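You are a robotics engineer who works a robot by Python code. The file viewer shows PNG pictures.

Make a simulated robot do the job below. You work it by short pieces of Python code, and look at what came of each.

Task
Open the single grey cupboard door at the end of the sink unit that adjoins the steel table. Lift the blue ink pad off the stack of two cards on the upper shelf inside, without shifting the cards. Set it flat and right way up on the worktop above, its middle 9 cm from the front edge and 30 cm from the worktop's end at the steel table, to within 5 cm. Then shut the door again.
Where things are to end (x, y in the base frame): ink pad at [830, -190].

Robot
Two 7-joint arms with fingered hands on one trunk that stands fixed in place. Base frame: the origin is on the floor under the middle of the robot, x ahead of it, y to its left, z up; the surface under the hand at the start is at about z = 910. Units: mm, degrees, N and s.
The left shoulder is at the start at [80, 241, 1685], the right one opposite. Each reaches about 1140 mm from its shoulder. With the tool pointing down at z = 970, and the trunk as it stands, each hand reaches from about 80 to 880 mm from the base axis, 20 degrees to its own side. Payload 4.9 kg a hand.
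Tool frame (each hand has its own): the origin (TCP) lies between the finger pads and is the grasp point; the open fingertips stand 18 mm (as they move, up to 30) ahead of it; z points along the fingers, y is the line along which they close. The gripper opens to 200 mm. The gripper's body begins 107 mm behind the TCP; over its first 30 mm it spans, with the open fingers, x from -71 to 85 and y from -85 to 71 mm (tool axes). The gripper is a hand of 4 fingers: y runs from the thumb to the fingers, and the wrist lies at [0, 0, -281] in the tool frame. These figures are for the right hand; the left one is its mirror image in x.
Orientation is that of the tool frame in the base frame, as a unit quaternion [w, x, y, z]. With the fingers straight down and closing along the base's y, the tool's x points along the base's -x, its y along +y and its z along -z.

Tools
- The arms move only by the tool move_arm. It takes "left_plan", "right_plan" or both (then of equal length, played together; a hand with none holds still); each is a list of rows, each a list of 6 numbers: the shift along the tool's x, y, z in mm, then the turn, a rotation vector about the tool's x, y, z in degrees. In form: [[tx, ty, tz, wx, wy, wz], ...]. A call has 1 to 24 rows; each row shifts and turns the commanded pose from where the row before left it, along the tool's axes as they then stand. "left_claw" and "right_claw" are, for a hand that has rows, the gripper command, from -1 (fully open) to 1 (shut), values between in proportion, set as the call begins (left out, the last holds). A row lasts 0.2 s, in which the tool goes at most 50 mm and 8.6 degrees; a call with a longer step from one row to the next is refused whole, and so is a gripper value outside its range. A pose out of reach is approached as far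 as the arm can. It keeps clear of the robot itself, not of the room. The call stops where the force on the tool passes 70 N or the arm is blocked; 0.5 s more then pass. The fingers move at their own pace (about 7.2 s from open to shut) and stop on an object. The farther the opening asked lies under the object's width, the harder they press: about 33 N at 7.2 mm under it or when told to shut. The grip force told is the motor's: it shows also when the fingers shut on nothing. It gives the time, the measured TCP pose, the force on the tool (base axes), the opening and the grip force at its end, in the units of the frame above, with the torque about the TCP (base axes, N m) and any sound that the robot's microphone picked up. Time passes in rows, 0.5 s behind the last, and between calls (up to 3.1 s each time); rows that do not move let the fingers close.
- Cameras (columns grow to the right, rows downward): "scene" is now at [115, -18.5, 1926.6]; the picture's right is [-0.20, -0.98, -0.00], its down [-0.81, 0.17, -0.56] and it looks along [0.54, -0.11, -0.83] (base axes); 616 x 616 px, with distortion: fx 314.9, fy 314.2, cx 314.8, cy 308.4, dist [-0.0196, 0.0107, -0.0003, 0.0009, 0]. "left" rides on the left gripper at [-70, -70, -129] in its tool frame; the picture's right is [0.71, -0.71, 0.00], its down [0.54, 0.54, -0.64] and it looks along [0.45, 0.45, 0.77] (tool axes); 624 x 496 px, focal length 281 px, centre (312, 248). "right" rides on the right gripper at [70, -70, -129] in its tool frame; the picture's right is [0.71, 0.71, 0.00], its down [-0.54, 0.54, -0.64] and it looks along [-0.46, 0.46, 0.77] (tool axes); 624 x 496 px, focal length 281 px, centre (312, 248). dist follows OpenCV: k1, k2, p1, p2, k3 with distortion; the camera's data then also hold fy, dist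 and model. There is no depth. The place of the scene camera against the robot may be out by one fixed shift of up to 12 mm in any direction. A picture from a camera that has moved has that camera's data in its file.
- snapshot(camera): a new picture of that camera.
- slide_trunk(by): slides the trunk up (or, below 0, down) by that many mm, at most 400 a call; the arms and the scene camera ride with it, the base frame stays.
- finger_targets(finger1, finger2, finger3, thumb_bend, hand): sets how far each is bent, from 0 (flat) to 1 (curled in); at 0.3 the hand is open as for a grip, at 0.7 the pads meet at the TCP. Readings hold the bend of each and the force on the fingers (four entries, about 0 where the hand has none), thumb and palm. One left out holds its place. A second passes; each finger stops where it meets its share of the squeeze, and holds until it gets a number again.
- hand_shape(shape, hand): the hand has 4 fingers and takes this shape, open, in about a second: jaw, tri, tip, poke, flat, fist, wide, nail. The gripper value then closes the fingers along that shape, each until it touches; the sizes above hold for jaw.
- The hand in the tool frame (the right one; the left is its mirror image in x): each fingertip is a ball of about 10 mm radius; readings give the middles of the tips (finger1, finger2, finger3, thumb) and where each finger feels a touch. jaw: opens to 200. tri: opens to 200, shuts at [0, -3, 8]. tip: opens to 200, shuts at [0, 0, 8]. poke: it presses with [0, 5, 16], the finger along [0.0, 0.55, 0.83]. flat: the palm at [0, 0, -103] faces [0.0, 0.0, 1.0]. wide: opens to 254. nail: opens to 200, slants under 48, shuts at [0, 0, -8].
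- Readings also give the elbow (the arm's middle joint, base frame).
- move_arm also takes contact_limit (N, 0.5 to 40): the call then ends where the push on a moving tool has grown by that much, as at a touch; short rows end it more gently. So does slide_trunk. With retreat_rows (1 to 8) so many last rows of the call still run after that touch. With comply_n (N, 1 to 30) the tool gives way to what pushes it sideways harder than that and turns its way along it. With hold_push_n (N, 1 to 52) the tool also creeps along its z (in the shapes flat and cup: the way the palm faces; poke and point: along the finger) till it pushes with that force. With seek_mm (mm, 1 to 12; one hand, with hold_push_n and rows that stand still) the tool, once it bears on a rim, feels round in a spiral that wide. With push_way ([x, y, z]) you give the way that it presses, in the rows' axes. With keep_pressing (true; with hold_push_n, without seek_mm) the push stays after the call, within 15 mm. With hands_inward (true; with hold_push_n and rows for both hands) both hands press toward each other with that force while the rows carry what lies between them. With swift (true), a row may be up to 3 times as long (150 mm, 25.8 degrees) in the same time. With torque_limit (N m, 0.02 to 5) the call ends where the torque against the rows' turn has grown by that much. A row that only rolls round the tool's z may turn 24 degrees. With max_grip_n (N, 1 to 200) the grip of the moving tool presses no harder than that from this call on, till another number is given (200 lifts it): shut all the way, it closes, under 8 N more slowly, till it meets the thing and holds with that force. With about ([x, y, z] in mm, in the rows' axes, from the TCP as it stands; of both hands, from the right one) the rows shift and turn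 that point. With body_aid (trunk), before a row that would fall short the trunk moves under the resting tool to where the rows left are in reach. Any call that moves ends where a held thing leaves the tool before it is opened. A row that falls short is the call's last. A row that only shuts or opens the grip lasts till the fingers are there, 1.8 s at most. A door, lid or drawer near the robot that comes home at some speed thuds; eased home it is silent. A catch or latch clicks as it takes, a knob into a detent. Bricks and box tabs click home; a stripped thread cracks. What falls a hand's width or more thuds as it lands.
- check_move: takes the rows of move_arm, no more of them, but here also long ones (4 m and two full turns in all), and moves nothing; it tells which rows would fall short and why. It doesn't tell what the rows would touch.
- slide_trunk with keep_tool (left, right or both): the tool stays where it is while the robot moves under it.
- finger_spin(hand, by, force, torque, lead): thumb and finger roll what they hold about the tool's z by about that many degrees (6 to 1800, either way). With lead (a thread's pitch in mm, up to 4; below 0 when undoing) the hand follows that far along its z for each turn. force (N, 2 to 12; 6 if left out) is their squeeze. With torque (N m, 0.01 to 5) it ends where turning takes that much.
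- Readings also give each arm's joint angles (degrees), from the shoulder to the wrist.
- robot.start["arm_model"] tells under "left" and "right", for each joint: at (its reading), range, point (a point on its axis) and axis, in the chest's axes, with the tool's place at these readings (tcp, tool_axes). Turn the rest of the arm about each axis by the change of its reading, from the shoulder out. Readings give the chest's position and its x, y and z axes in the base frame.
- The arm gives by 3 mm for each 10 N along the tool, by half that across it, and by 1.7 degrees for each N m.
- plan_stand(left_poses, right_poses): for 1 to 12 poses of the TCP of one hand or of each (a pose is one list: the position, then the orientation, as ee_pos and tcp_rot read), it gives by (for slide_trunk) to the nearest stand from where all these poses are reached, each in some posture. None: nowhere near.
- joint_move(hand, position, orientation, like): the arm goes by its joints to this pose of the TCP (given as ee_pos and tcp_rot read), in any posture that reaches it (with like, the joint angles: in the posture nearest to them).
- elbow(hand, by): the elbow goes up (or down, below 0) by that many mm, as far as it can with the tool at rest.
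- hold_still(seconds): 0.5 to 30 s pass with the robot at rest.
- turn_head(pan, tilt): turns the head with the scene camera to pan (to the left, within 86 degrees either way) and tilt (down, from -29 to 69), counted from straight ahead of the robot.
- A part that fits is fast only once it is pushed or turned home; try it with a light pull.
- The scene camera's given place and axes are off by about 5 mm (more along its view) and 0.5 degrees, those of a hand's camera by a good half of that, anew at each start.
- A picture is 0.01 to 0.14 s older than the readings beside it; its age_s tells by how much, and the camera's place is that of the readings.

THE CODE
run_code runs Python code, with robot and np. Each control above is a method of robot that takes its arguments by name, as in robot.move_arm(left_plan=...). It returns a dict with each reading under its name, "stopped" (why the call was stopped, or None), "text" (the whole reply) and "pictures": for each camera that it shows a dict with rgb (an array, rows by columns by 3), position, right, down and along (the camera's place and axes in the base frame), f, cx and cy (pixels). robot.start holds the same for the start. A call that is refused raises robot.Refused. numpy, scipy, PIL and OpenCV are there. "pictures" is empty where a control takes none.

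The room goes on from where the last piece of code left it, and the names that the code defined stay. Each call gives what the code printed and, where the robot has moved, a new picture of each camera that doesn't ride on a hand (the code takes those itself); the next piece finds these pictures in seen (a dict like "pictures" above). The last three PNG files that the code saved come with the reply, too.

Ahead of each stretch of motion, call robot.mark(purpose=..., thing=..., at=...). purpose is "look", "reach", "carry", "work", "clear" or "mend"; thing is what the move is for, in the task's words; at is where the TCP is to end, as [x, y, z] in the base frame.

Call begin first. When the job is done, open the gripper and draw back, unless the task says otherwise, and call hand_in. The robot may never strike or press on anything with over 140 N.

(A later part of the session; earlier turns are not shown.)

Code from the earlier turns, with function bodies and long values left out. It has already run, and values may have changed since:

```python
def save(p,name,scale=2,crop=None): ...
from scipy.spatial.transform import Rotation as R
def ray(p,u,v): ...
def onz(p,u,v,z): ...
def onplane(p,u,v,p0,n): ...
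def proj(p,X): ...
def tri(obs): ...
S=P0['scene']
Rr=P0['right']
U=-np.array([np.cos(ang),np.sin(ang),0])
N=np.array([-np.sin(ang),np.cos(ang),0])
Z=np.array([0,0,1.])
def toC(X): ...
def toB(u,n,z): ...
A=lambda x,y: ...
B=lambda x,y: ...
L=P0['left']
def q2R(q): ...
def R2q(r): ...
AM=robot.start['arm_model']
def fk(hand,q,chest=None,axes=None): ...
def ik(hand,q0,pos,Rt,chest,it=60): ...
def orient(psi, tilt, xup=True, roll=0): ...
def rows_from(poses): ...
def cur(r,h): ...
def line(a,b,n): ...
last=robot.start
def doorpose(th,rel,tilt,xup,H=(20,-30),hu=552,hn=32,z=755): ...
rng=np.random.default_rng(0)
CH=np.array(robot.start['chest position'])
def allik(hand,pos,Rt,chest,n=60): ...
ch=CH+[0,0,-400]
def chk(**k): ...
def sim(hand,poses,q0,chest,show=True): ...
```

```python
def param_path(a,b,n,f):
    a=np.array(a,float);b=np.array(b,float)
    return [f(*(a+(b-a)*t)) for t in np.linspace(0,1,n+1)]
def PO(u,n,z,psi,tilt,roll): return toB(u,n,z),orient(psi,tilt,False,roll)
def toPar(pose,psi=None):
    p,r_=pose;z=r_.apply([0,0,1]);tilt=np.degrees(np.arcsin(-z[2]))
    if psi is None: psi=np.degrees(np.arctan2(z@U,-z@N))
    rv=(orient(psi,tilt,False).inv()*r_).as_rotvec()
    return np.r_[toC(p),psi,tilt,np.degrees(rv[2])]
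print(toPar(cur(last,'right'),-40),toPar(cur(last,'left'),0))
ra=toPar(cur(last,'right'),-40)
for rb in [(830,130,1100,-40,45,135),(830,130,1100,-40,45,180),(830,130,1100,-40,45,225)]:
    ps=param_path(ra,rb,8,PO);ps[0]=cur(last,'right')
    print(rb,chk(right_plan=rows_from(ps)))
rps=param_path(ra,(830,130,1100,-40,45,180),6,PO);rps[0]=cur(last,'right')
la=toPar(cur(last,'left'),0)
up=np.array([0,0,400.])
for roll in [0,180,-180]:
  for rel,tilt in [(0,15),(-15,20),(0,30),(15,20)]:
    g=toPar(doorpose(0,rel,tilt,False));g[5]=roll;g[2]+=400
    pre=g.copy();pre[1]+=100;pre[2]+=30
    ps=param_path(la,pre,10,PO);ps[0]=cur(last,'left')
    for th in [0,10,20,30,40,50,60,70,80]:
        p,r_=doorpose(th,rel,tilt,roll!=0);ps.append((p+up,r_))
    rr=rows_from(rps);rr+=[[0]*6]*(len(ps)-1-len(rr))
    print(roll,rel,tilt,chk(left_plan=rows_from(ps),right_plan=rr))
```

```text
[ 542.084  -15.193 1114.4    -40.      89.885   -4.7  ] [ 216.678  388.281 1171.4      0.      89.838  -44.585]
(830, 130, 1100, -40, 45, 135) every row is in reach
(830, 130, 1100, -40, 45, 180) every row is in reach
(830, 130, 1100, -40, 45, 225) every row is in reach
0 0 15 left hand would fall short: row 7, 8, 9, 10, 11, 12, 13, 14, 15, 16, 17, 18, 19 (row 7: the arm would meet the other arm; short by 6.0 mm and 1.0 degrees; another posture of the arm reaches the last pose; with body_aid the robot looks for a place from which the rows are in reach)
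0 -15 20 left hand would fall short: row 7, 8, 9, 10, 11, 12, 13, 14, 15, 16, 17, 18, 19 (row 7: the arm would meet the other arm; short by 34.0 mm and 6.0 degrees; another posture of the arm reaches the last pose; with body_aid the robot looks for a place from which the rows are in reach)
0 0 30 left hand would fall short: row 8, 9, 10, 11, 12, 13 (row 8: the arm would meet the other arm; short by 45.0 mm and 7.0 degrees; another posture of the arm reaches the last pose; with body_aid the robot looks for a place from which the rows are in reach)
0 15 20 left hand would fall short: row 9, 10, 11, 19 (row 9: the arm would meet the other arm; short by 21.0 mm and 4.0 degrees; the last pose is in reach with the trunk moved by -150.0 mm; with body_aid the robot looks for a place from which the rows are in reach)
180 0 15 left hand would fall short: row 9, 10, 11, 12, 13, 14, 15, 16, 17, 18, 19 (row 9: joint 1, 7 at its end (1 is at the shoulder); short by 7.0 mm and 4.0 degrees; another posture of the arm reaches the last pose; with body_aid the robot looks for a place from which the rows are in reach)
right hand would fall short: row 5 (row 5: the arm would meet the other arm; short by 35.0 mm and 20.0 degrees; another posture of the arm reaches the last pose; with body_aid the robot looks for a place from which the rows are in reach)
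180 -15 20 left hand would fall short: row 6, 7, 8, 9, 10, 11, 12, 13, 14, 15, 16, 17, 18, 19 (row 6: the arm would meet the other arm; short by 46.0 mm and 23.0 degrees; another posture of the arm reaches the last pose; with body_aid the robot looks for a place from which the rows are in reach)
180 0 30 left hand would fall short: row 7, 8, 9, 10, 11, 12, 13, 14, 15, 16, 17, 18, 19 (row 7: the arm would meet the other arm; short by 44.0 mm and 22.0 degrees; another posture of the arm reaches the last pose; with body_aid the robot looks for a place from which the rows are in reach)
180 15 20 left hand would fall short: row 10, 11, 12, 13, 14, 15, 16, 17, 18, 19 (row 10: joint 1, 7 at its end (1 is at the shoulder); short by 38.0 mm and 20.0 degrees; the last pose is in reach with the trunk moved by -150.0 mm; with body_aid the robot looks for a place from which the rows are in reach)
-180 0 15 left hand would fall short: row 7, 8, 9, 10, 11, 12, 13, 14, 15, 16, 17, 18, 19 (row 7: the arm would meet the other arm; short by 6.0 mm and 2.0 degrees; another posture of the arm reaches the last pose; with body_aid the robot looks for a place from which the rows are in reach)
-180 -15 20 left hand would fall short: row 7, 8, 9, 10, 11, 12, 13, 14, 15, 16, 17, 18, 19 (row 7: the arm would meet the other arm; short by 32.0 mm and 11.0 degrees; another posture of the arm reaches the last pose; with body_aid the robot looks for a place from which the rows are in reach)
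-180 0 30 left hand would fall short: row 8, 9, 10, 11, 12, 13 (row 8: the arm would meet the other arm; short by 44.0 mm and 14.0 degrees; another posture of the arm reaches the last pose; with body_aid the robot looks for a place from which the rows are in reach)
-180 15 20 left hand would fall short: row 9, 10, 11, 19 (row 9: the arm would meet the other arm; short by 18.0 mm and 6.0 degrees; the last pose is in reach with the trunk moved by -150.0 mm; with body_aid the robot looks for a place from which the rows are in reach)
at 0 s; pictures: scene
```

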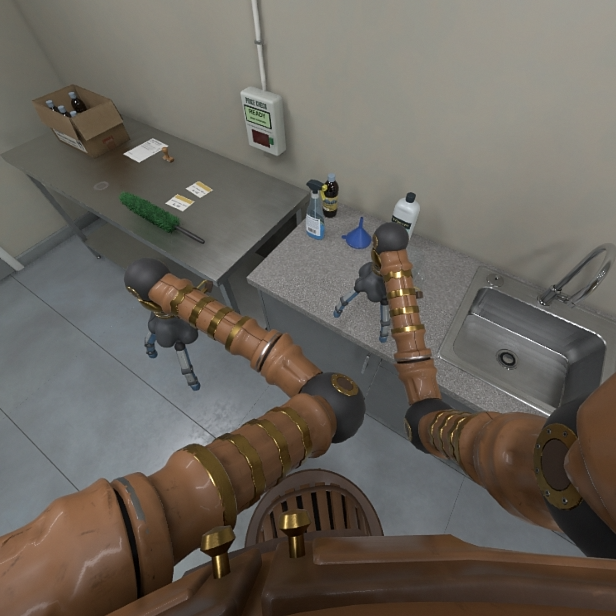

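```python
def dpose(th,rel,tilt,roll,H=(20,-30),hu=552,hn=32,z=755):
    t=np.radians(th)
    return toB(H[0]+hu*np.cos(t)-hn*np.sin(t),H[1]+hu*np.sin(t)+hn*np.cos(t),z),orient(th+rel,tilt,False,roll)
qL0=np.array(last['left_joint angles'])
for roll in [45,135,-45,-135]:
    pre=PO(555,110,1185,10,15,roll)
    sol=[q for q in allik('left',pre[0],pre[1],CH,120) if fk('left',q,CH)[2][3][1]>250 and fk('left',q,CH)[2][3][0]>200]
    print('roll',roll)
    for q in sol[::3]:
        pts=np.array([fk('left',qL0+(q-qL0)*t,CH)[0] for t in np.linspace(0,1,21)])
        d=pts[-1]-pts[0];d/=np.linalg.norm(d)
        dev=np.linalg.norm(np.cross(pts-pts[0],d),axis=1).max()
        ps=line((pre[0]-up,pre[1]),dpose(0,10,15,roll),4)+[dpose(th,10-th*0.5,15,roll) for th in range(0,81,4)]
        qs=np.array(sim('left',ps,q,ch,False))
        print(q.round(0),'elb',fk('left',q,CH)[2][3].round(0),'dev',dev.round(0),'minz',pts[:,2].min().round(0),'| grasp',qs[4].round(0),'end',qs[-1].round(0),'maxabs57',abs(qs[:,[4,6]]).max(0).round(0))
```

```text
roll 45
[   6.   75. -143.  110.  -40.  -67.  172.] elb [ 505.  257. 1541.] dev 835.0 minz 1173.0 | grasp [   0.   69. -133.   92.  -39.  -54.  172.] end [  74.   58. -106.   57.  -40.   92.  105.] maxabs57 [ 91. 172.]
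[  17.   66. -136.  110.  -43.  -57.  160.] elb [ 470.  326. 1479.] dev 818.0 minz 1173.0 | grasp [   6.   63. -127.   92.  -41.  -49.  164.] end [  74.   58. -106.   57.  -40.   92.  105.] maxabs57 [ 91. 172.]
[  58.   29. -126.  110.  -22.  -25.   92.] elb [ 211.  386. 1280.] dev 687.0 minz 1173.0 | grasp [ 29.  22. -96.  92. -18. -19.  87.] end [  66.   71. -131.   57.  -11.   85.   90.] maxabs57 [22. 92.]
roll 135
[  28.   56. -130.  110.  -44.  -46.   55.] elb [ 410.  377. 1412.] dev 791.0 minz 1173.0 | grasp [  14.   52. -118.   92.  -43.  -39.   59.] end [  44.   58. -147.   10. -164. -115.  171.] maxabs57 [164. 171.]
[  42.   42. -125.  110.  -39.  -34.   33.] elb [ 311.  402. 1335.] dev 745.0 minz 1173.0 | grasp [  23.   37. -107.   92.  -37.  -27.   33.] end [  73.   61. -112.   57.  -33.   90.   12.] maxabs57 [54. 38.]
[  10.   72. -139.  110.  139.   62. -103.] elb [ 493.  289. 1515.] dev 964.0 minz 1173.0 | grasp [   1.   69. -132.   92.  141.   53.  -99.] end [  60.   76. -145.   57.    4.   85.   -8.] maxabs57 [141. 103.]
[  31.   52. -128.  110.  137.   43. -130.] elb [ 388.  387. 1392.] dev 865.0 minz 1173.0 | grasp [  16.   49. -115.   92.  138.   36. -127.] end [  60.   76. -145.   57.    4.   85.   -8.] maxabs57 [138. 130.]
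roll -45
[   8.   74. -141.  110.  -40.  -65. -100.] elb [ 501.  270. 1531.] dev 832.0 minz 1173.0 | grasp [  -2.   71. -135.   92.  -38.  -55.  -95.] end [  41.   55. -147.    2. -164. -115.   -6.] maxabs57 [164. 100.]
[  39.   45. -126.  110.  -40.  -36. -142.] elb [ 334.  400. 1350.] dev 756.0 minz 1173.0 | grasp [  21.   40. -109.   92.  -40.  -30. -140.] end [  74.   59. -108.   57.  -38.   91. -167.] maxabs57 [ 63. 167.]
[  55.   31. -126.  110.  -26.  -26. -172.] elb [ 227.  391. 1288.] dev 698.0 minz 1173.0 | grasp [  28.   26.  -99.   92.  -25.  -21. -172.] end [  71.   64. -117.   57.  -28.   89. -171.] maxabs57 [ 28. 172.]
[  51.   33. -125.  110.  -30.  -27. -165.] elb [ 249.  396. 1299.] dev 711.0 minz 1173.0 | grasp [  27.   27. -100.   92.  -28.  -22. -167.] end [  71.   64. -117.   57.  -27.   88. -171.] maxabs57 [ 31. 171.]
[  59.   28. -126.  110.  159.   24.    1.] elb [ 207.  385. 1279.] dev 745.0 minz 1173.0 | grasp [ 29.  21. -96.  92. 163.  19.  -5.] end [  68.   69. -127.   57.  163.  -86.    3.] maxabs57 [164.   5.]
roll -135
[  12.   70. -138.  110.  -42.  -61.  -15.] elb [ 487.  299. 1506.] dev 826.0 minz 1173.0 | grasp [   2.   67. -131.   92.  -39.  -52.  -11.] end [  43.   58. -147.   10. -164. -115.   82.] maxabs57 [164.  82.]
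[  19.   64. -134.  110.  -43.  -55.  -23.] elb [ 460.  338. 1466.] dev 813.0 minz 1173.0 | grasp [   7.   61. -125.   92.  -41.  -47.  -19.] end [  43.   58. -147.   10. -164. -115.   82.] maxabs57 [164.  82.]
[   6.   75. -143.  110.  140.   67.  172.] elb [ 505.  257. 1541.] dev 983.0 minz 1173.0 | grasp [   0.   69. -133.   92.  141.   54.  172.] end [  74.   58. -106.   57.  140.  -92.  105.] maxabs57 [142. 172.]
[  12.   70. -138.  110.  138.   61.  165.] elb [ 488.  299. 1506.] dev 958.0 minz 1173.0 | grasp [   2.   67. -131.   92.  141.   52.  170.] end [  74.   58. -106.   57.  140.  -92.  105.] maxabs57 [141. 172.]
[  45.   39. -125.  110.  144.   31.  118.] elb [ 291.  402. 1323.] dev 795.0 minz 1173.0 | grasp [  24.   34. -105.   92.  145.   25.  117.] end [  72.   63. -115.   57.  150.  -89.  100.] maxabs57 [150. 120.]
at 0 s; pictures: none, as the robot has not moved
```

```python
def bez(a,m,b,n,f=PO):
    a,m,b=[np.array(x,float) for x in (a,m,b)]
    return [f(*((1-t)**2*a+2*t*(1-t)*m+t*t*b)) for t in np.linspace(0,1,n+1)]
rps=param_path(ra,(830,130,1100,-40,45,180),8,PO);rps[0]=cur(last,'right')
for roll in [45,135]:
  for rel in [15,30]:
    for mid in [(216,300,1171,45,10,roll),(250,250,1100,60,0,roll),(380,250,1178,rel,50,roll/2)]:
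        la=toPar(cur(last,'left'),45)
        pre=(572-110*np.sin(np.radians(rel)),2+110*np.cos(np.radians(rel)),1185,rel,15,roll)
        ps=bez(la,mid,pre,12);ps[0]=cur(last,'left')
        qs=sim('left',bez(la,mid,pre,60),qL0,CH,False)
        for th in [0,10,20,30,40,50,60,70,80]:
            p,r_=dpose(th,rel-(rel+30)*th/80,15,roll);ps.append((p+up,r_))
        rr=rows_from(rps);rr+=[[0]*6]*(len(ps)-1-len(rr))
        print(roll,rel,mid,qs[-1].round(0),fk('left',qs[-1],CH)[2][3].round(0),'\n   ',chk(left_plan=rows_from(ps),right_plan=rr)[:230])
```

```text
45 15 (216, 300, 1171, 45, 10, 45) [-78.  80. 147. 109.  12. -94. -95.] [ 193. -179. 1573.] 
    left hand would fall short: row 16, 17, 18, 19, 20, 21 (row 16: the arm would meet the other arm; short by 41.0 mm and 2.0 degrees; another posture of the arm reaches the last pose; with body_aid the robot looks for a place from w
45 15 (250, 250, 1100, 60, 0, 45) [-79.  79. 146. 109.  12. -94. -94.] [ 188. -180. 1569.] 
    left hand would fall short: row 16, 17, 18, 19, 20, 21 (row 16: the arm would meet the other arm; short by 41.0 mm and 2.0 degrees; another posture of the arm reaches the last pose; with body_aid the robot looks for a place from w
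45 15 (380, 250, 1178, 15, 50, 22.5) [-106.   55.  128.  109.   35.  -78.  -60.] [  12. -106. 1407.] 
    left hand would fall short: row 16, 17, 18, 19, 20, 21 (row 16: the arm would meet the other arm; short by 39.0 mm and 2.0 degrees; another posture of the arm reaches the last pose; with body_aid the robot looks for a place from w
45 30 (216, 300, 1171, 45, 10, 45) [ -61.   82.  146.  102.  -16. -102. -107.] [ 312. -132. 1592.] 
    left hand would fall short: row 16, 17, 18, 19, 20, 21 (row 16: the arm would meet the other arm; short by 80.0 mm and 2.0 degrees; another posture of the arm reaches the last pose; with body_aid the robot looks for a place from w
45 30 (250, 250, 1100, 60, 0, 45) [ -61.   83.  147.  102.  -16. -102. -107.] [ 314. -131. 1593.] 
    left hand would fall short: row 16, 17, 18, 19, 20, 21 (row 16: the arm would meet the other arm; short by 80.0 mm and 2.0 degrees; another posture of the arm reaches the last pose; with body_aid the robot looks for a place from w
45 30 (380, 250, 1178, 30, 50, 22.5) [-93.  49. 118. 102.  30. -96. -60.] [ 101.  -87. 1378.] 
    left hand would fall short: row 16, 17, 18, 19, 20, 21 (row 16: the arm would meet the other arm; short by 80.0 mm and 2.0 degrees; another posture of the arm reaches the last pose; with body_aid the robot looks for a place from w
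135 15 (216, 300, 1171, 45, 10, 135) [ -89.   72.  139.  109.   21.  -90. -172.] [ 117. -174. 1516.] 
    left hand would fall short: row 8, 9, 10, 12, 13, 14, 15, 16, 17, 18, 19, 20, 21 (row 8: joint 6, 7 at its end (1 is at the shoulder); short by 19.0 mm and 7.0 degrees; another posture of the arm reaches the last pose; with body_a
135 15 (250, 250, 1100, 60, 0, 135) [ -89.   72.  139.  109.   21.  -90. -172.] [ 117. -174. 1516.] 
    left hand would fall short: row 8, 9, 10, 12, 13, 14, 15, 16, 17, 18, 19, 20, 21 (row 8: joint 6, 7 at its end (1 is at the shoulder); short by 20.0 mm and 8.0 degrees; another posture of the arm reaches the last pose; with body_a
135 15 (380, 250, 1178, 15, 50, 67.5) [-106.   55.  128.  109.   35.  -78. -150.] [  13. -107. 1408.] 
    left hand would fall short: row 12, 13, 14, 15, 16, 17, 18, 19, 20, 21 (row 12: the arm would meet the other arm; short by 30.0 mm and 12.0 degrees; another posture of the arm reaches the last pose; with body_aid the robot looks f
135 30 (216, 300, 1171, 45, 10, 135) [ -80.   65.  129.  102.   11. -103. -170.] [ 180. -144. 1476.] 
    left hand would fall short: row 8, 9, 10, 11, 16, 17, 18, 19, 20, 21 (row 8: joint 6, 7 at its end (1 is at the shoulder); short by 25.0 mm and 9.0 degrees; another posture of the arm reaches the last pose; with body_aid the robot
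135 30 (250, 250, 1100, 60, 0, 135) [ -85.   60.  125.  102.   18. -101. -162.] [ 149. -131. 1441.] 
    left hand would fall short: row 8, 9, 10, 11, 12, 16, 17, 18, 19, 20, 21 (row 8: joint 6, 7 at its end (1 is at the shoulder); short by 23.0 mm and 9.0 degrees; another posture of the arm reaches the last pose; with body_aid the r
135 30 (380, 250, 1178, 30, 50, 67.5) [-103.   35.  112.  102.   43.  -86. -136.] [  64.   -4. 1308.] 
    left hand would fall short: row 12, 13, 14, 15, 16, 17, 18, 19, 20, 21 (row 12: the arm would meet the other arm; short by 11.0 mm and 4.0 degrees; another posture of the arm reaches the last pose; with body_aid the robot looks fo
at 0 s; pictures: scene
```

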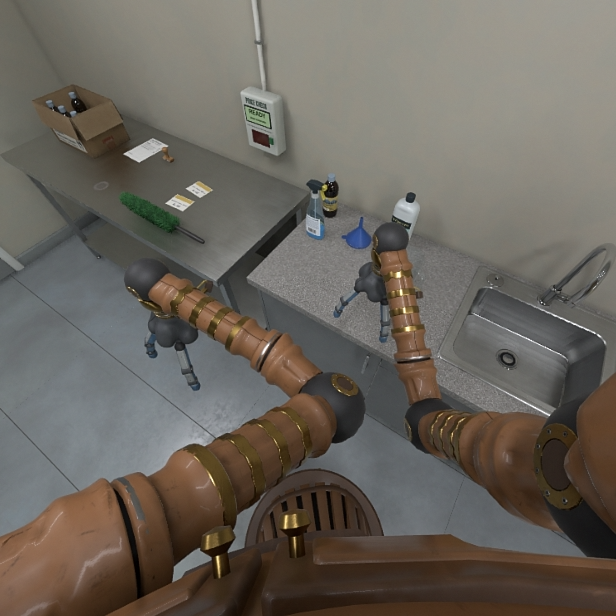

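```python
def rep(r,hands=('left','right')):
    global last
    last=r
    print('stopped',r['stopped'],'clock',r.get('clock'),'chest',r.get('chest position'),{k:v for k,v in r.items() if 'sound' in k or 'heard' in k})
    for h in hands:
        print(h,'par',toPar(cur(r,h)).round(1),'F',r[h+'_contact_force'],'T',r[h+'_wrist_torque'],'w',r[h+'_width'],'g',r[h+'_grasp_force'])
        print('   q',r[h+'_joint angles'],'elbowC',toC(r[h+'_elbow']).round(0),'elbowB',r[h+'_elbow'])
        print('   tips',r[h+'_fingertips'],'bend',r[h+'_bend'],'ff',r[h+'_finger forces'])
def lim(rows):
    a=np.array(rows);return np.linalg.norm(a[:,:3],axis=1).max().round(1),np.linalg.norm(a[:,3:],axis=1).max().round(1)
fl=lambda v:[float(x) for x in v]
ps=param_path(ra,(830,135,1100,-40,45,135),18,PO);ps[0]=cur(last,'right')
rows=rows_from(ps);print(lim(rows),chk(right_plan=rows))
robot.mark(purpose='reach',thing='blue ink pad',at=fl(ps[-1][0]))
r=robot.move_arm(right_plan=rows,right_claw=-0.3);rep(r);print(r['text'])
```

```text
(np.float64(18.1), np.float64(8.2)) every row is in reach
stopped None clock 5.7 chest [3.9, -1.9, 1684.2] {}
left par [ 216.9  388.5 1169.9 -179.6   89.8  135.1] F [0.1, -0.1, 0.9] T [0.01, 0.0, 0.0] w 199.9 g 0.1
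   q [-68.4, 53.6, 99.5, 117.0, -53.5, -98.6, 41.1] elbowC [ 631.  399. 1415.] elbowB [248.7, -76.0, 1415.2]
   tips [[-109.9, 0.2, 7.2], [0.3, 110.2, 8.3], [110.3, -0.1, 8.0], [0.1, -110.1, 7.9]] bend [0.3, 0.3, 0.3, 0.3] ff [0.0, 0.1, 0.1, 0.0, 0.1, 0.0]
right par [ 828.7  136.1 1102.8  -39.9   45.1  134.9] F [0.4, 0.0, 1.0] T [-0.04, -0.02, 0.0] w 129.7 g 0.1
   q [88.3, -42.4, -2.0, 134.7, 43.2, -86.0, -37.8] elbowC [ 679.  598. 1328.] elbowB [73.6, 30.0, 1327.7]
   tips [[75.0, 0.1, 8.4], [0.1, 74.6, 7.5], [-76.1, -0.7, 8.0], [0.4, -75.1, 8.2]] bend [0.44, 0.44, 0.44, 0.44] ff [0.1, 0.1, 0.0, 0.0, 0.1, 0.0]
clock: 5.7
left_ee_pos: [547.3, 211.1, 1169.9]
left_tcp_rot: [-0.001, 0.001, 1.0, 0.001]
left_contact_force: [0.1, -0.1, 0.9]
left_wrist_torque: [0.01, 0.0, 0.0]
left_width: 199.9
left_grasp_force: 0.1
left_shape: jaw
left_bend: [0.3, 0.3, 0.3, 0.3]
left_finger forces: [0.0, 0.1, 0.1, 0.0, 0.1, 0.0]
left_fingertips: [[-109.9, 0.2, 7.2], [0.3, 110.2, 8.3], [110.3, -0.1, 8.0], [0.1, -110.1, 7.9]]
left_joint angles: [-68.4, 53.6, 99.5, 117.0, -53.5, -98.6, 41.1]
left_elbow: [248.7, -76.0, 1415.2]
right_ee_pos: [296.3, -401.3, 1102.8]
right_tcp_rot: [0.161, 0.868, 0.318, 0.346]
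right_contact_force: [0.4, 0.0, 1.0]
right_wrist_torque: [-0.04, -0.02, 0.0]
right_width: 129.7
right_grasp_force: 0.1
right_shape: jaw
right_bend: [0.44, 0.44, 0.44, 0.44]
right_finger forces: [0.1, 0.1, 0.0, 0.0, 0.1, 0.0]
right_fingertips: [[75.0, 0.1, 8.4], [0.1, 74.6, 7.5], [-76.1, -0.7, 8.0], [0.4, -75.1, 8.2]]
right_joint angles: [88.3, -42.4, -2.0, 134.7, 43.2, -86.0, -37.8]
right_elbow: [73.6, 30.0, 1327.7]
right joints allow a turn about the tool's z of: [30.0, -40.0]
trunk travel left (down, up): [-702.0, 138.0]
chest position: [3.9, -1.9, 1684.2]
chest axes: [[1.0, 0.0, -0.0022], [0.0, 1.0, 0.0006], [0.0022, -0.0006, 1.0]]
head pan, tilt: [-11.7, 56.1]
at 6 s; pictures: scene
```

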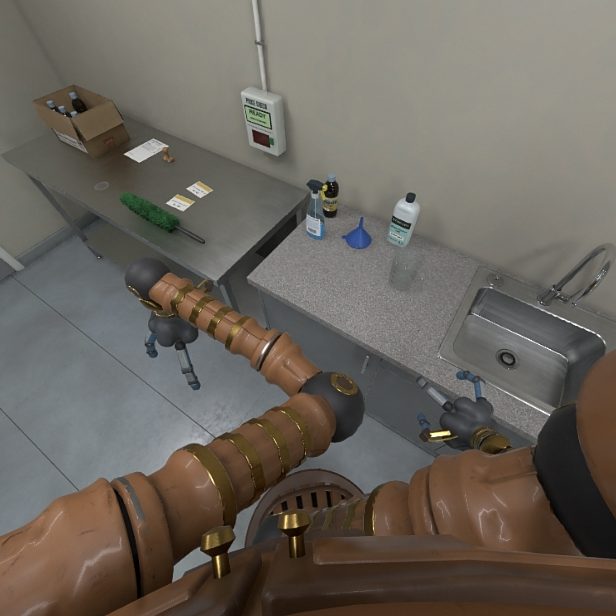

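```python
S1=seen['scene']
print('glass',toC(onz(S1,402,284,910)),'funnel',toC(onz(S1,358,240,910)),'spray',toC(onz(S1,316,235,910)))
CH=np.array(last['chest position']);ch=CH-up
qL0=np.array(last['left_joint angles'])
res=[]
for roll in [45,135,-45,-135]:
    pre=PO(555,110,1185,10,15,roll)
    sol=[q for q in allik('left',pre[0],pre[1],CH,150) if fk('left',q,CH)[2][3][1]>220]
    for q in sol:
        pts=np.array([fk('left',qL0+(q-qL0)*t,CH)[0] for t in np.linspace(0,1,21)])
        d=pts[-1]-pts[0];d/=np.linalg.norm(d)
        dev=np.linalg.norm(np.cross(pts-pts[0],d),axis=1).max()
        res.append((dev,roll,q,pts[:,2].min(),pre))
res.sort(key=lambda x:x[0])
for dev,roll,q,mz,pre in res[:25]:
    ps=line((pre[0]-up,pre[1]),dpose(0,10,15,roll),4)+[dpose(th,10-th*0.5,15,roll) for th in range(0,81,2)]
    qs=np.array(sim('left',ps,q,ch,False))
    print(roll,q.round(0),'elb',fk('left',q,CH)[2][3].round(0),'dev',dev.round(0),'minz',mz.round(0),'| grasp',qs[4].round(0),'end',qs[-1].round(0),fk('left',qs[-1],ch)[2][3].round(0),np.linalg.norm(fk('left',qs[-1],ch)[0]-ps[-1][0]).round(0))
p=robot.snapshot(camera='right')['pictures']['right'];R1=p;save(p,'r1.png')
```

```text
glass [ 547.973 -329.461  910.   ] funnel [ 274.02  -455.311  910.   ] spray [  96.026 -378.436  910.   ]
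135 [-107.  -21.   48.  110.   -4.  -22.  -25.] elb [ 147.  358. 1256.] dev 230.0 minz 1172.0 | grasp [-105.    5.   64.   92.   32.  -24.  -83.] end [-106.  -58.   74.   57.  -40.   92.   15.] [ 220.  588. 1037.] 0.0
45 [-107.  -21.   48.  110.   -4.  -22.   65.] elb [ 147.  358. 1256.] dev 230.0 minz 1172.0 | grasp [-105.    5.   64.   92.   32.  -24.    7.] end [-106.  -58.   75.   57.  -40.   92.  105.] [ 221.  588. 1037.] 0.0
45 [-107.  -21.   48.  110.   -4.  -22.   65.] elb [ 147.  358. 1256.] dev 230.0 minz 1172.0 | grasp [-105.    5.   64.   92.   32.  -24.    7.] end [-106.  -58.   75.   57.  -40.   92.  105.] [ 221.  588. 1037.] 0.0
45 [-107.  -21.   48.  110.   -4.  -22.   65.] elb [ 147.  358. 1256.] dev 230.0 minz 1172.0 | grasp [-105.    5.   64.   92.   32.  -24.    7.] end [-106.  -58.   75.   57.  -40.   92.  105.] [ 221.  588. 1037.] 0.0
135 [-107.  -21.   48.  110.   -4.  -22.  -25.] elb [ 147.  358. 1256.] dev 230.0 minz 1172.0 | grasp [-105.    5.   64.   92.   32.  -24.  -83.] end [-106.  -58.   74.   57.  -40.   92.   15.] [ 220.  588. 1037.] 0.0
45 [-107.  -21.   48.  110.   -4.  -22.   65.] elb [ 147.  358. 1256.] dev 230.0 minz 1172.0 | grasp [-105.    5.   64.   92.   32.  -24.    7.] end [-106.  -58.   75.   57.  -40.   92.  105.] [ 221.  588. 1037.] 0.0
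135 [-107.  -21.   48.  110.   -4.  -22.  -25.] elb [ 147.  358. 1256.] dev 230.0 minz 1172.0 | grasp [-105.    5.   64.   92.   32.  -24.  -83.] end [-106.  -58.   74.   57.  -40.   92.   15.] [ 220.  588. 1037.] 0.0
135 [-107.  -21.   48.  110.   -4.  -22.  -25.] elb [ 147.  358. 1256.] dev 230.0 minz 1172.0 | grasp [-105.    5.   64.   92.   32.  -24.  -83.] end [-106.  -58.   74.   57.  -40.   92.   15.] [ 220.  588. 1037.] 0.0
45 [-107.  -21.   48.  110.   -4.  -22.   65.] elb [ 147.  358. 1256.] dev 230.0 minz 1172.0 | grasp [-105.    5.   64.   92.   32.  -24.    7.] end [-106.  -58.   75.   57.  -40.   92.  105.] [ 221.  588. 1037.] 0.0
-135 [-107.  -21.   48.  110.   -4.  -22. -115.] elb [ 147.  358. 1256.] dev 230.0 minz 1172.0 | grasp [-104.    4.   63.   92.   32.  -24. -172.] end [-106.  -58.   74.   57.  -40.   92.  -75.] [ 221.  588. 1037.] 0.0
-135 [-107.  -21.   48.  110.   -4.  -22. -115.] elb [ 147.  358. 1256.] dev 230.0 minz 1172.0 | grasp [-104.    4.   63.   92.   32.  -24. -172.] end [-106.  -58.   74.   57.  -40.   92.  -75.] [ 221.  588. 1037.] 0.0
135 [-107.  -21.   48.  110.   -4.  -22.  -25.] elb [ 147.  358. 1256.] dev 230.0 minz 1172.0 | grasp [-105.    5.   64.   92.   32.  -24.  -83.] end [-106.  -58.   74.   57.  -40.   92.   15.] [ 220.  588. 1037.] 0.0
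-135 [-106.  -20.   48.  110.   -3.  -22. -116.] elb [ 145.  357. 1255.] dev 231.0 minz 1172.0 | grasp [-103.    4.   62.   92.   32.  -24. -172.] end [-106.  -58.   74.   57.  -40.   92.  -75.] [ 221.  588. 1037.] 0.0
45 [-106.  -20.   48.  110.   -3.  -22.   64.] elb [ 145.  356. 1255.] dev 231.0 minz 1172.0 | grasp [-104.    4.   64.   92.   32.  -24.    7.] end [-106.  -58.   75.   57.  -40.   92.  105.] [ 221.  588. 1037.] 0.0
-135 [-105.  -20.   47.  110.   -2.  -22. -117.] elb [ 142.  355. 1254.] dev 233.0 minz 1172.0 | grasp [-104.    4.   63.   92.   32.  -24. -172.] end [-106.  -58.   74.   57.  -40.   92.  -75.] [ 221.  588. 1037.] 0.0
135 [-102.  -19.   46.  110.    0.  -22.  -31.] elb [ 134.  350. 1252.] dev 237.0 minz 1172.0 | grasp [-105.    5.   64.   92.   32.  -24.  -83.] end [-106.  -58.   74.   57.  -40.   92.   15.] [ 220.  588. 1037.] 0.0
135 [-101.  -18.   45.  110.    2.  -22.  -34.] elb [ 129.  347. 1251.] dev 241.0 minz 1172.0 | grasp [-104.    4.   63.   92.   32.  -24.  -82.] end [-106.  -58.   74.   57.  -40.   92.   15.] [ 220.  588. 1037.] 0.0
135 [-92. -16.  39. 110.   9. -22. -43.] elb [ 109.  333. 1246.] dev 256.0 minz 1172.0 | grasp [-103.    4.   62.   92.   32.  -24.  -82.] end [-106.  -58.   74.   57.  -40.   92.   15.] [ 220.  588. 1037.] 0.0
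45 [-92. -16.  39. 110.   9. -22.  46.] elb [ 108.  333. 1246.] dev 256.0 minz 1172.0 | grasp [-102.    4.   61.   92.   32.  -23.    8.] end [-106.  -58.   75.   57.  -40.   92.  105.] [ 221.  588. 1037.] 0.0
-135 [ -91.  -16.   38.  110.    9.  -22. -134.] elb [ 107.  332. 1245.] dev 258.0 minz 1172.0 | grasp [-101.    4.   60.   92.   32.  -23. -171.] end [-106.  -58.   74.   57.  -40.   92.  -75.] [ 221.  588. 1037.] 0.0
-135 [ -90.  -16.   37.  110.   10.  -22. -136.] elb [ 104.  329. 1245.] dev 260.0 minz 1172.0 | grasp [ -98.    4.   57.   92.   31.  -23. -171.] end [-106.  -58.   74.   57.  -40.   92.  -75.] [ 221.  588. 1037.] 0.0
-135 [ -89.  -16.   37.  110.   10.  -22. -136.] elb [ 104.  329. 1245.] dev 261.0 minz 1172.0 | grasp [ -98.    4.   57.   92.   31.  -23. -170.] end [-106.  -58.   74.   57.  -40.   92.  -75.] [ 221.  588. 1037.] 0.0
-135 [ -89.  -16.   37.  110.   10.  -22. -136.] elb [ 104.  329. 1245.] dev 261.0 minz 1172.0 | grasp [ -98.    4.   57.   92.   31.  -23. -170.] end [-106.  -58.   74.   57.  -40.   92.  -75.] [ 221.  588. 1037.] 0.0
-135 [ -89.  -16.   37.  110.   10.  -22. -136.] elb [ 103.  329. 1245.] dev 261.0 minz 1172.0 | grasp [ -98.    4.   56.   92.   31.  -23. -170.] end [-106.  -58.   74.   57.  -40.   92.  -75.] [ 221.  588. 1037.] 0.0
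45 [-88. -15.  36. 110.  12. -23.  42.] elb [ 100.  326. 1244.] dev 264.0 minz 1172.0 | grasp [-95.   3.  53.  92.  31. -23.  10.] end [-106.  -58.   75.   57.  -40.   92.  105.] [ 221.  588. 1037.] 0.0
at 6 s; pictures: r1.png
```

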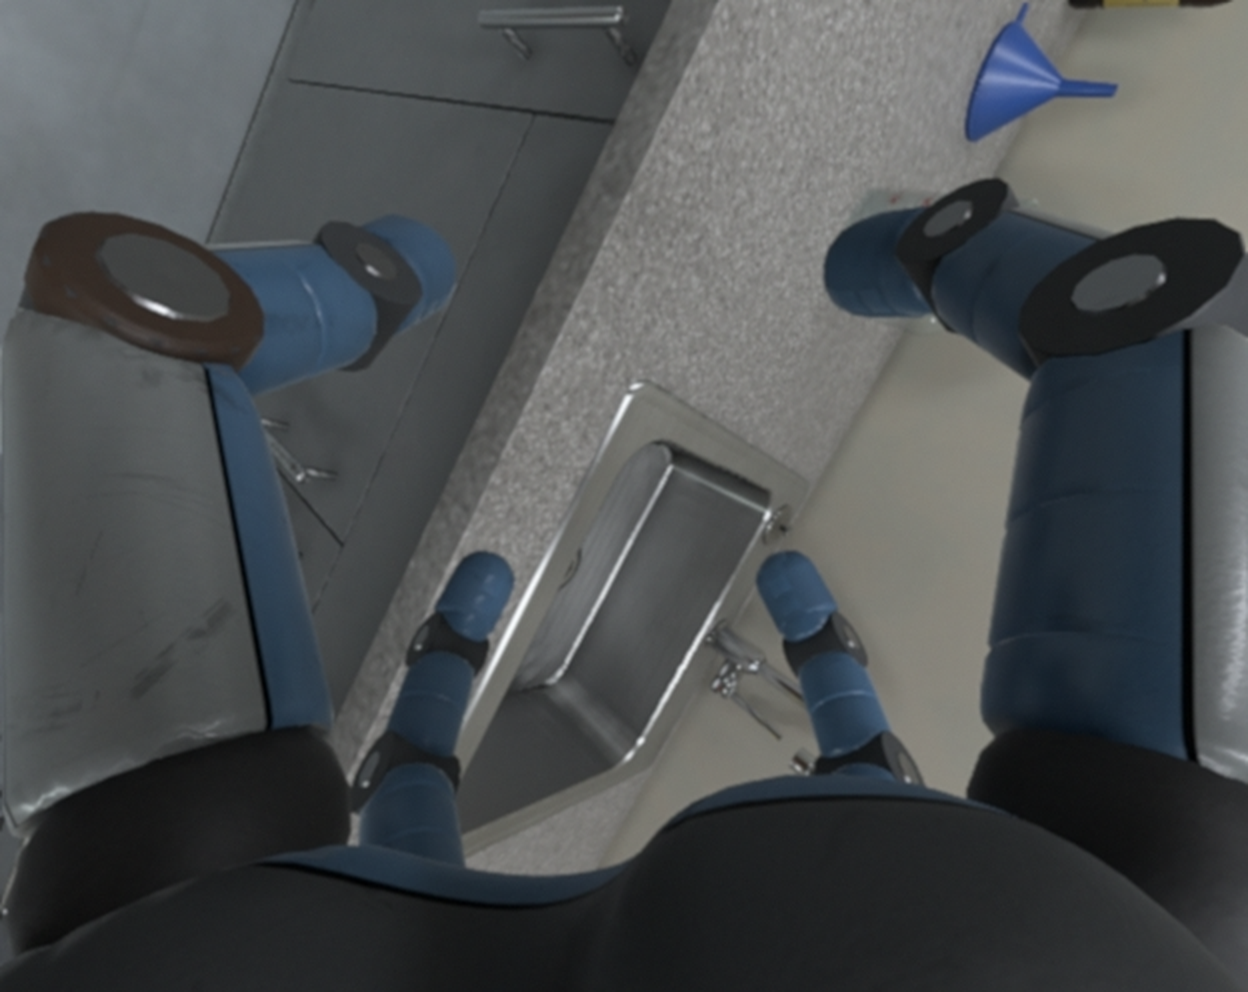

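```python
h2=lambda x,y:(x/2-.5,y/2-.5)
for n,a,b in [('top',B(458,375),h2(620,16)),('bot',B(380,600),h2(481,19)),('post low base',B(460,480),h2(525,54)),('post top base',B(500,320),h2(630,60)),('sinkcorner',h2(874,712),h2(636,382)),('funneltip',h2(723,435),h2(1115,90))]:
    X,e=tri([(S,*a),(R1,*b)]);print(n,toC(X),e)
for off in [-25,-35]:
    print(off,[toC(onplane(R1,*h2(*xy),toB(0,off,0),N)).round(0) for xy in [(525,54),(630,60),(612,120),(533,113),(289,80),(343,545)]])
print([toC(onz(R1,*h2(*xy),910)).round(0) for xy in [(718,2),(600,258),(480,505)]])
save(R1,'a.png',8,(220,0,360,80))
save(S1,'b.png',5,(230,220,470,460))
```

```text
top [570.812 -11.367 817.083] [1.5225105421355773, 1.5225105421357215]
bot [566.489 -20.296 629.155] [0.19694479271248286, 0.19694479271271423]
post low base [570.966 -54.52  659.835] [1.1047890939805547, 1.1047890939804943]
post top base [572.927 -43.959 801.571] [5.175870985583154, 5.175870985583105]
sinkcorner [ 788.524 -104.147  906.187] [4.206426562410687, 4.2064265624107575]
funneltip [ 270.262 -462.169 1035.283] [1.19258412536136, 1.1925841253613088]
-25 [array([592., -25., 707.]), array([593., -25., 832.]), array([636., -25., 842.]), array([639., -25., 751.]), array([641., -25., 231.]), array([1044.,  -25.,  752.])]
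-35 [array([585., -35., 690.]), array([585., -35., 820.]), array([630., -35., 830.]), array([633., -35., 736.]), array([635., -35., 199.]), array([1052.,  -35.,  737.])]
[array([571.,  -4., 910.]), array([735.,  -7., 910.]), array([921.,  -5., 910.])]
at 6 s; pictures: a.png, b.png
```

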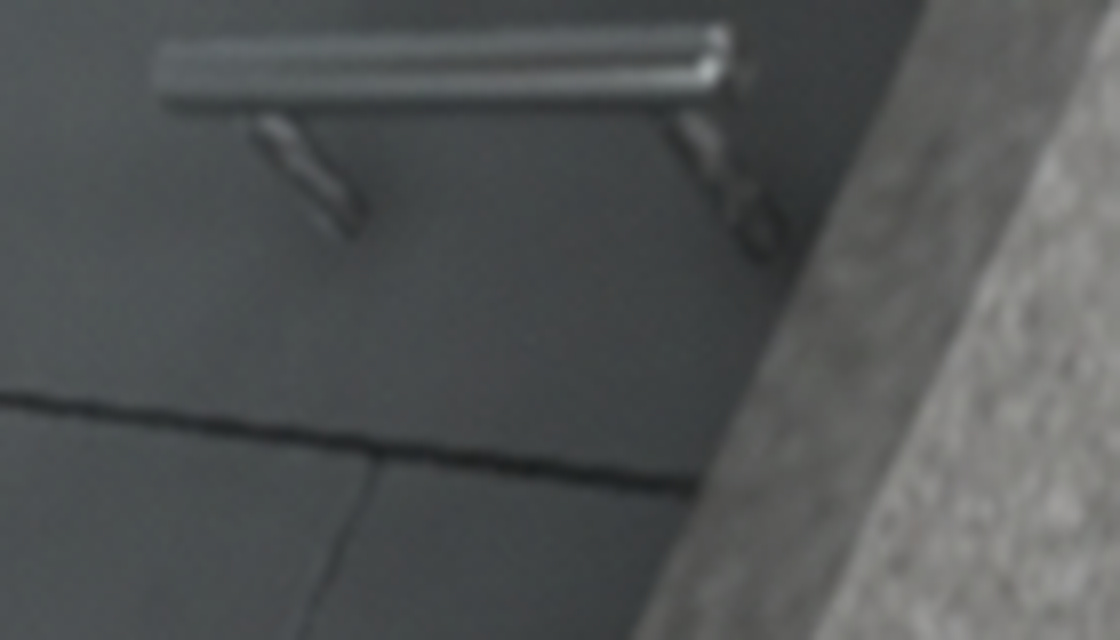

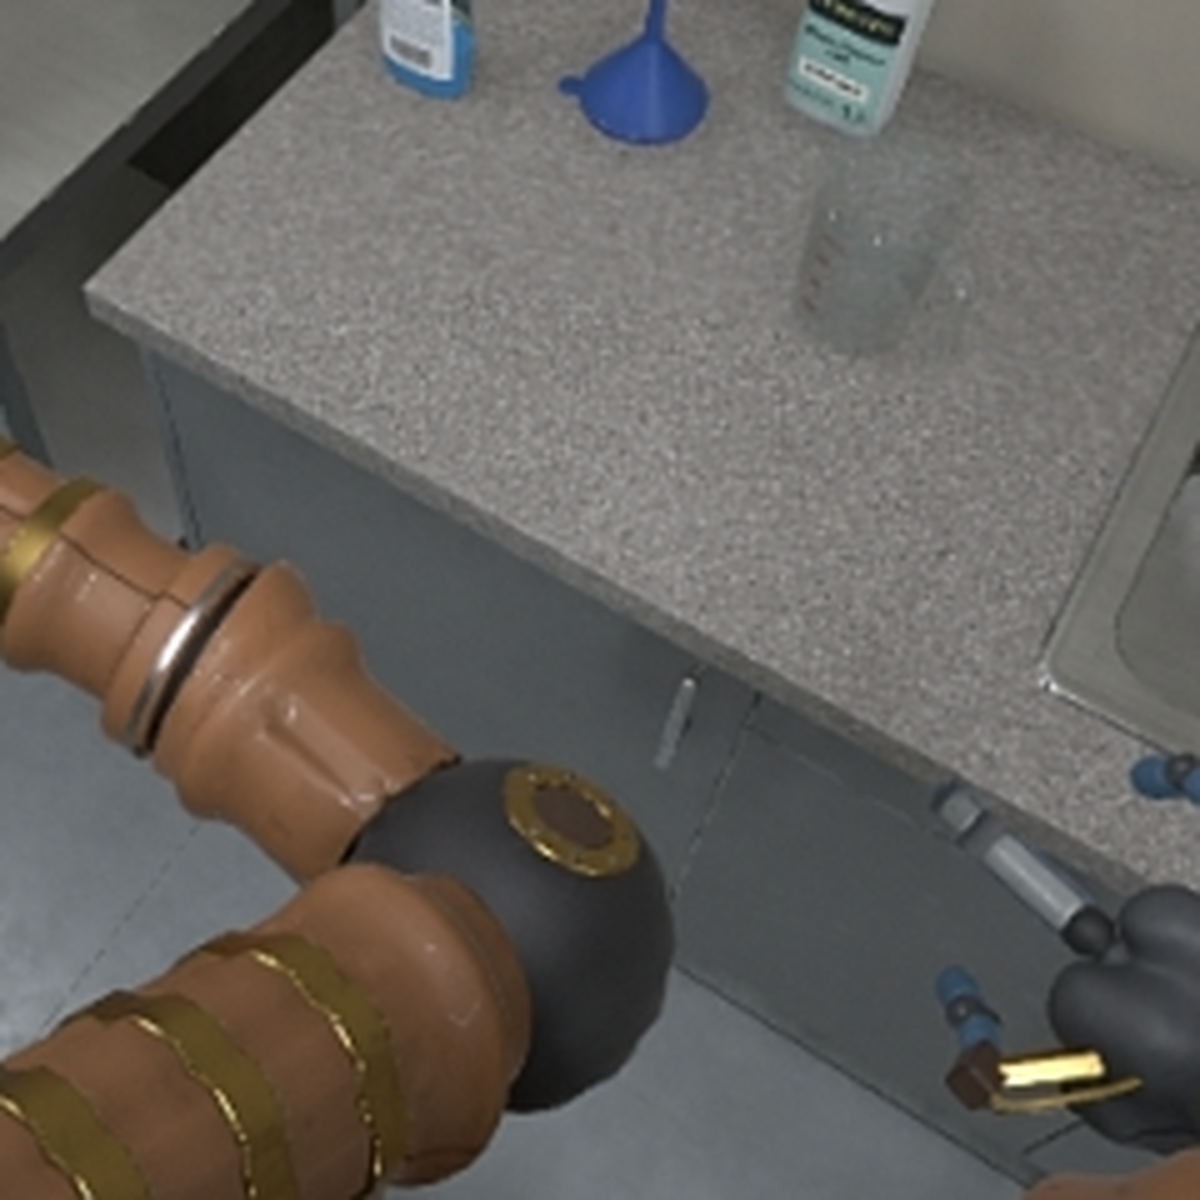

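```python
for p,xy in [(L,(805,340)),(L,(955,505)),(L,(1215,790)),(L,(1247,860)),(L,(1195,268)),(L,(1247,303)),(Rr,(1170,140)),(Rr,(1247,95))]:
    o,d=ray(p,*h2(*xy));t=-(o[:2]@d[:2])/(d[:2]@d[:2]);X=o+d*t;print(xy,X.round(0),np.hypot(*X[:2]).round(0))
p=robot.snapshot(camera='left')['pictures']['left'];save(p,'a.png',2)
save(S1,'b.png',5,(200,420,440,616))
for roll in [45,135]:
  for rel0 in [0,10,20]:
    ps=[dpose(th,rel0-(rel0+30)*th/75,15,roll,z=735) for th in [0,15,30,45,60,75]]
    print(roll,rel0,robot.plan_stand(left_poses=[fl(p)+R2q(r_) for p,r_ in ps])['text'])
```

```text
(805, 340) [ 33. 226. 259.] 228.0
(955, 505) [ 10. 175. 777.] 175.0
(1215, 790) [  -0.  140. 1121.] 140.0
(1247, 860) [   2.  151. 1165.] 151.0
(1195, 268) [  69. -136.  710.] 153.0
(1247, 303) [  63. -129.  781.] 144.0
(1170, 140) [174. 126. 505.] 215.0
(1247, 95) [129. 109. 546.] 169.0
45 0 by: -500.0
45 10 by: -500.0
45 20 by: -500.0
135 0 by: -500.0
135 10 by: -500.0
135 20 by: -500.0
at 6 s; pictures: scene, a.png, b.png
```

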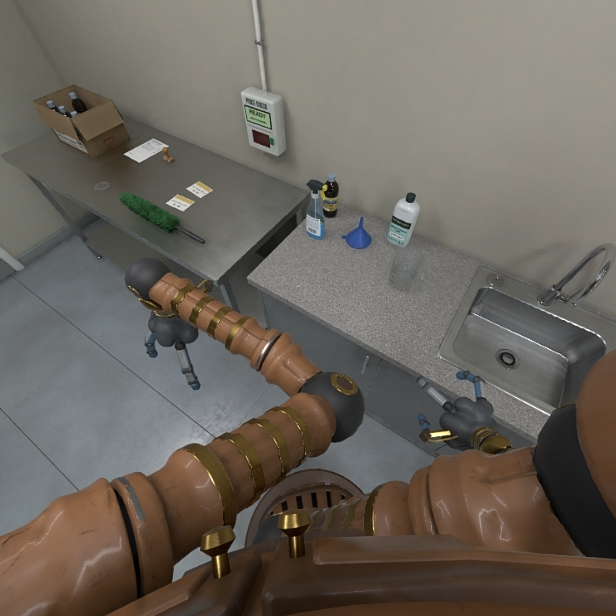

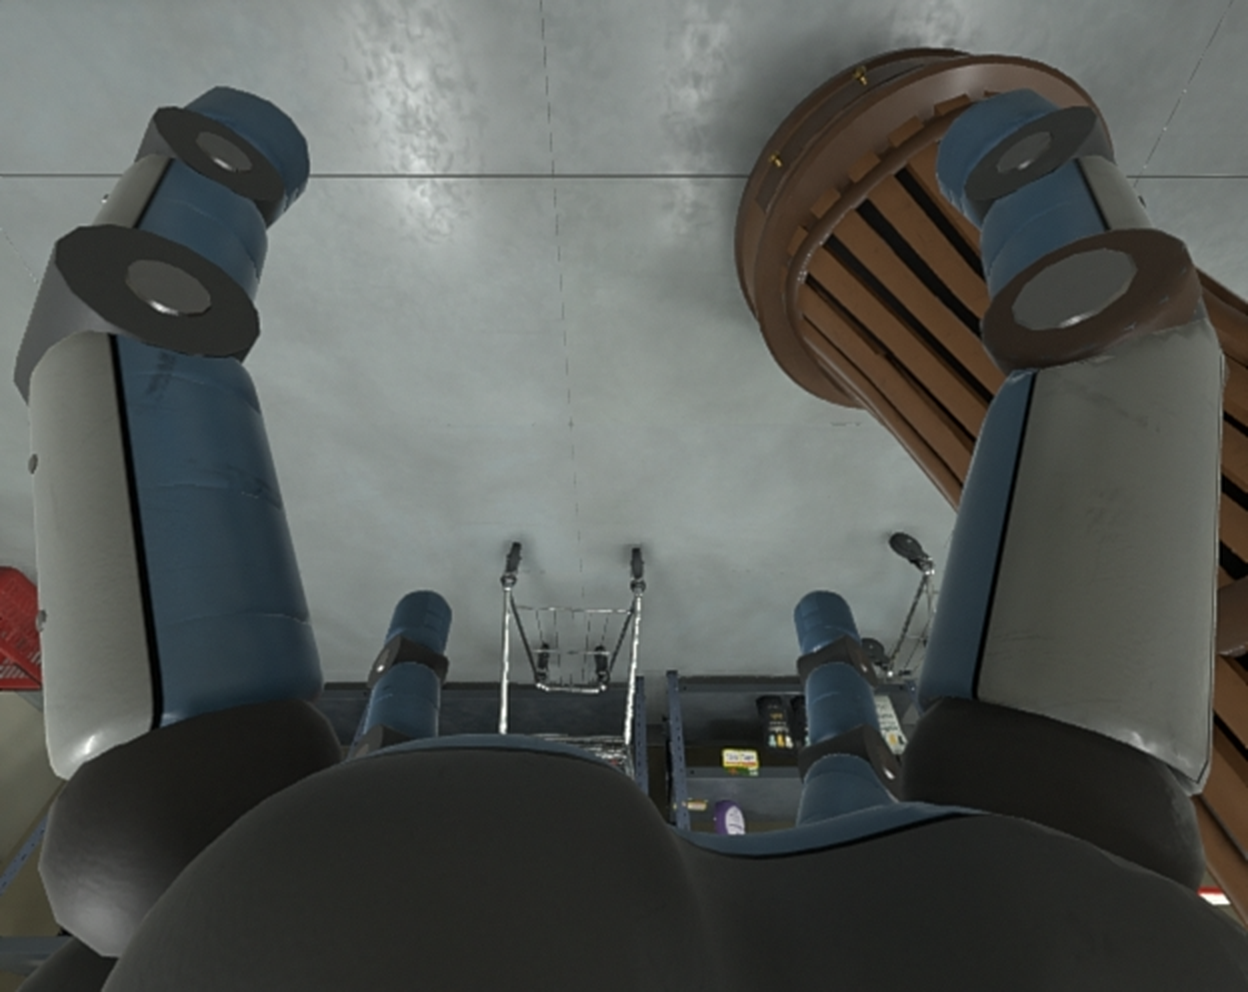

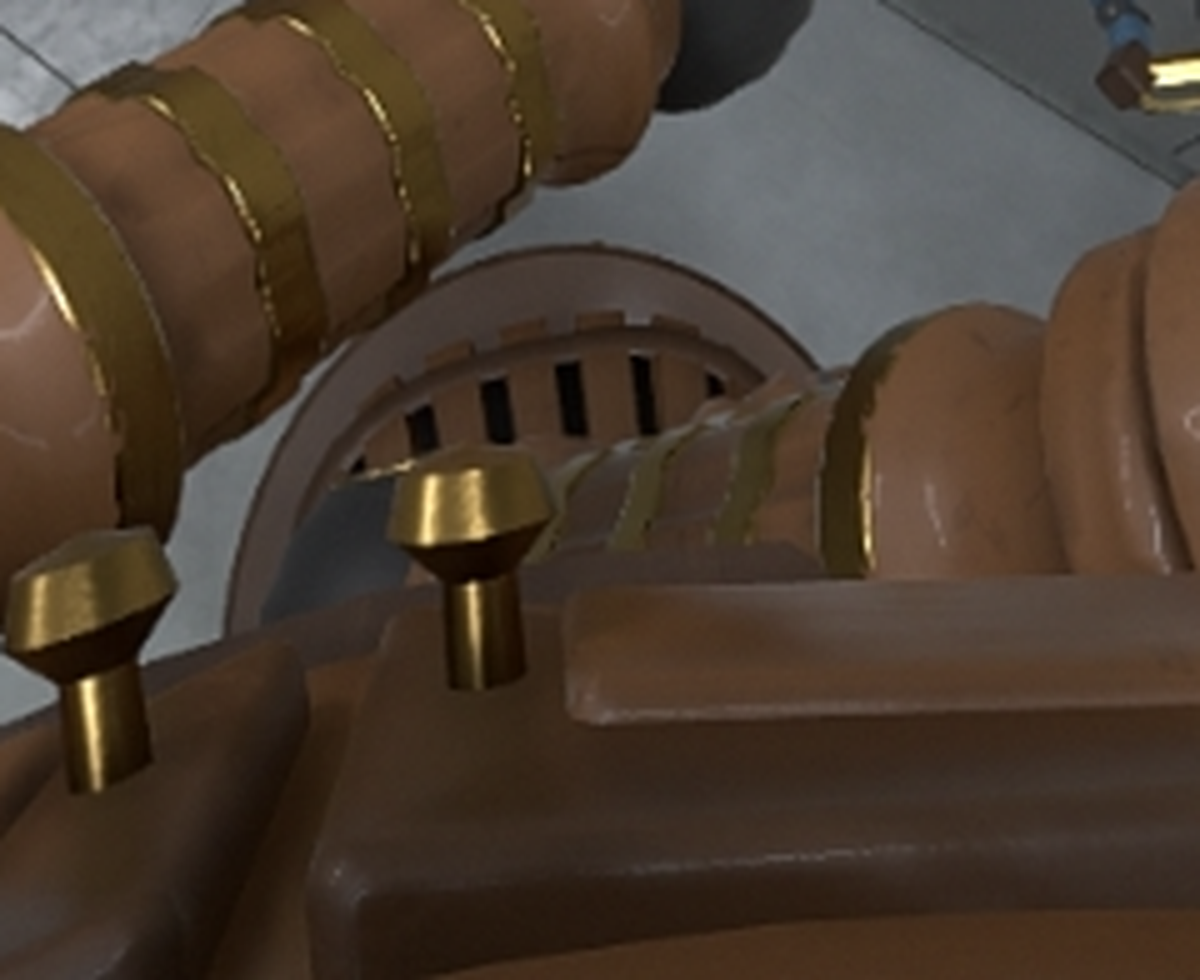

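```python
down=R.from_matrix(np.diag([-1.,1,-1]))
for z in [700,800,900,1000]:
    a=cur(last,'right')
    Rd=orient(-40,90,False,135)
    ps=[a,(np.array([350,-300,z]),Rd),(np.array([400,0,z]),Rd)]+[(np.array([x,0,z]),Rd) for x in range(380,-20,-20)]
    r=robot.check_move(right_plan=rows_from(ps));print(z,r['text'])
```

```text
700 right hand would fall short: row 15, 20, 21, 22 (row 15: the arm would meet the robot's body; short by 10.0 mm and 0.0 degrees; no clear posture reaches the last pose from here; with body_aid the robot looks for a place from which the rows are in reach)
right fingertips at the last pose, as now bent (base frame): [[57.0, 47.0, 689.0], [49.0, -59.0, 689.0], [-57.0, -50.0, 689.0], [-48.0, 55.0, 689.0]]
800 right hand would fall short: row 21, 22 (row 21: the arm would meet the robot's body; short by 19.0 mm and 0.0 degrees; no clear posture reaches the last pose from here; with body_aid the robot looks for a place from which the rows are in reach)
right fingertips at the last pose, as now bent (base frame): [[57.0, 47.0, 790.0], [48.0, -59.0, 789.0], [-57.0, -50.0, 789.0], [-49.0, 55.0, 789.0]]
900 right hand would fall short: row 9, 10, 11, 12, 13, 14, 15, 16, 17, 18, 19, 20, 21, 22 (row 9: the arm would meet the robot's body; short by 6.0 mm and 0.0 degrees; no clear posture reaches the last pose from here; with body_aid the robot looks for a place from which the rows are in reach)
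right fingertips at the last pose, as now bent (base frame): [[56.0, 47.0, 889.0], [48.0, -59.0, 889.0], [-58.0, -50.0, 889.0], [-49.0, 55.0, 889.0]]
1000 right hand would fall short: row 2, 3, 4, 5, 6, 7, 8, 9, 10, 11, 12, 13, 14, 15, 16, 17, 18, 19, 20, 21, 22 (row 2: the arm would meet the other arm; short by 147.0 mm and 0.0 degrees; no clear posture reaches the last pose from here; with body_aid the robot looks for a place from which the rows are in reach)
right fingertips at the last pose, as now bent (base frame): [[56.0, 47.0, 989.0], [47.0, -59.0, 989.0], [-58.0, -50.0, 989.0], [-50.0, 55.0, 989.0]]
at 6 s; pictures: scene
```

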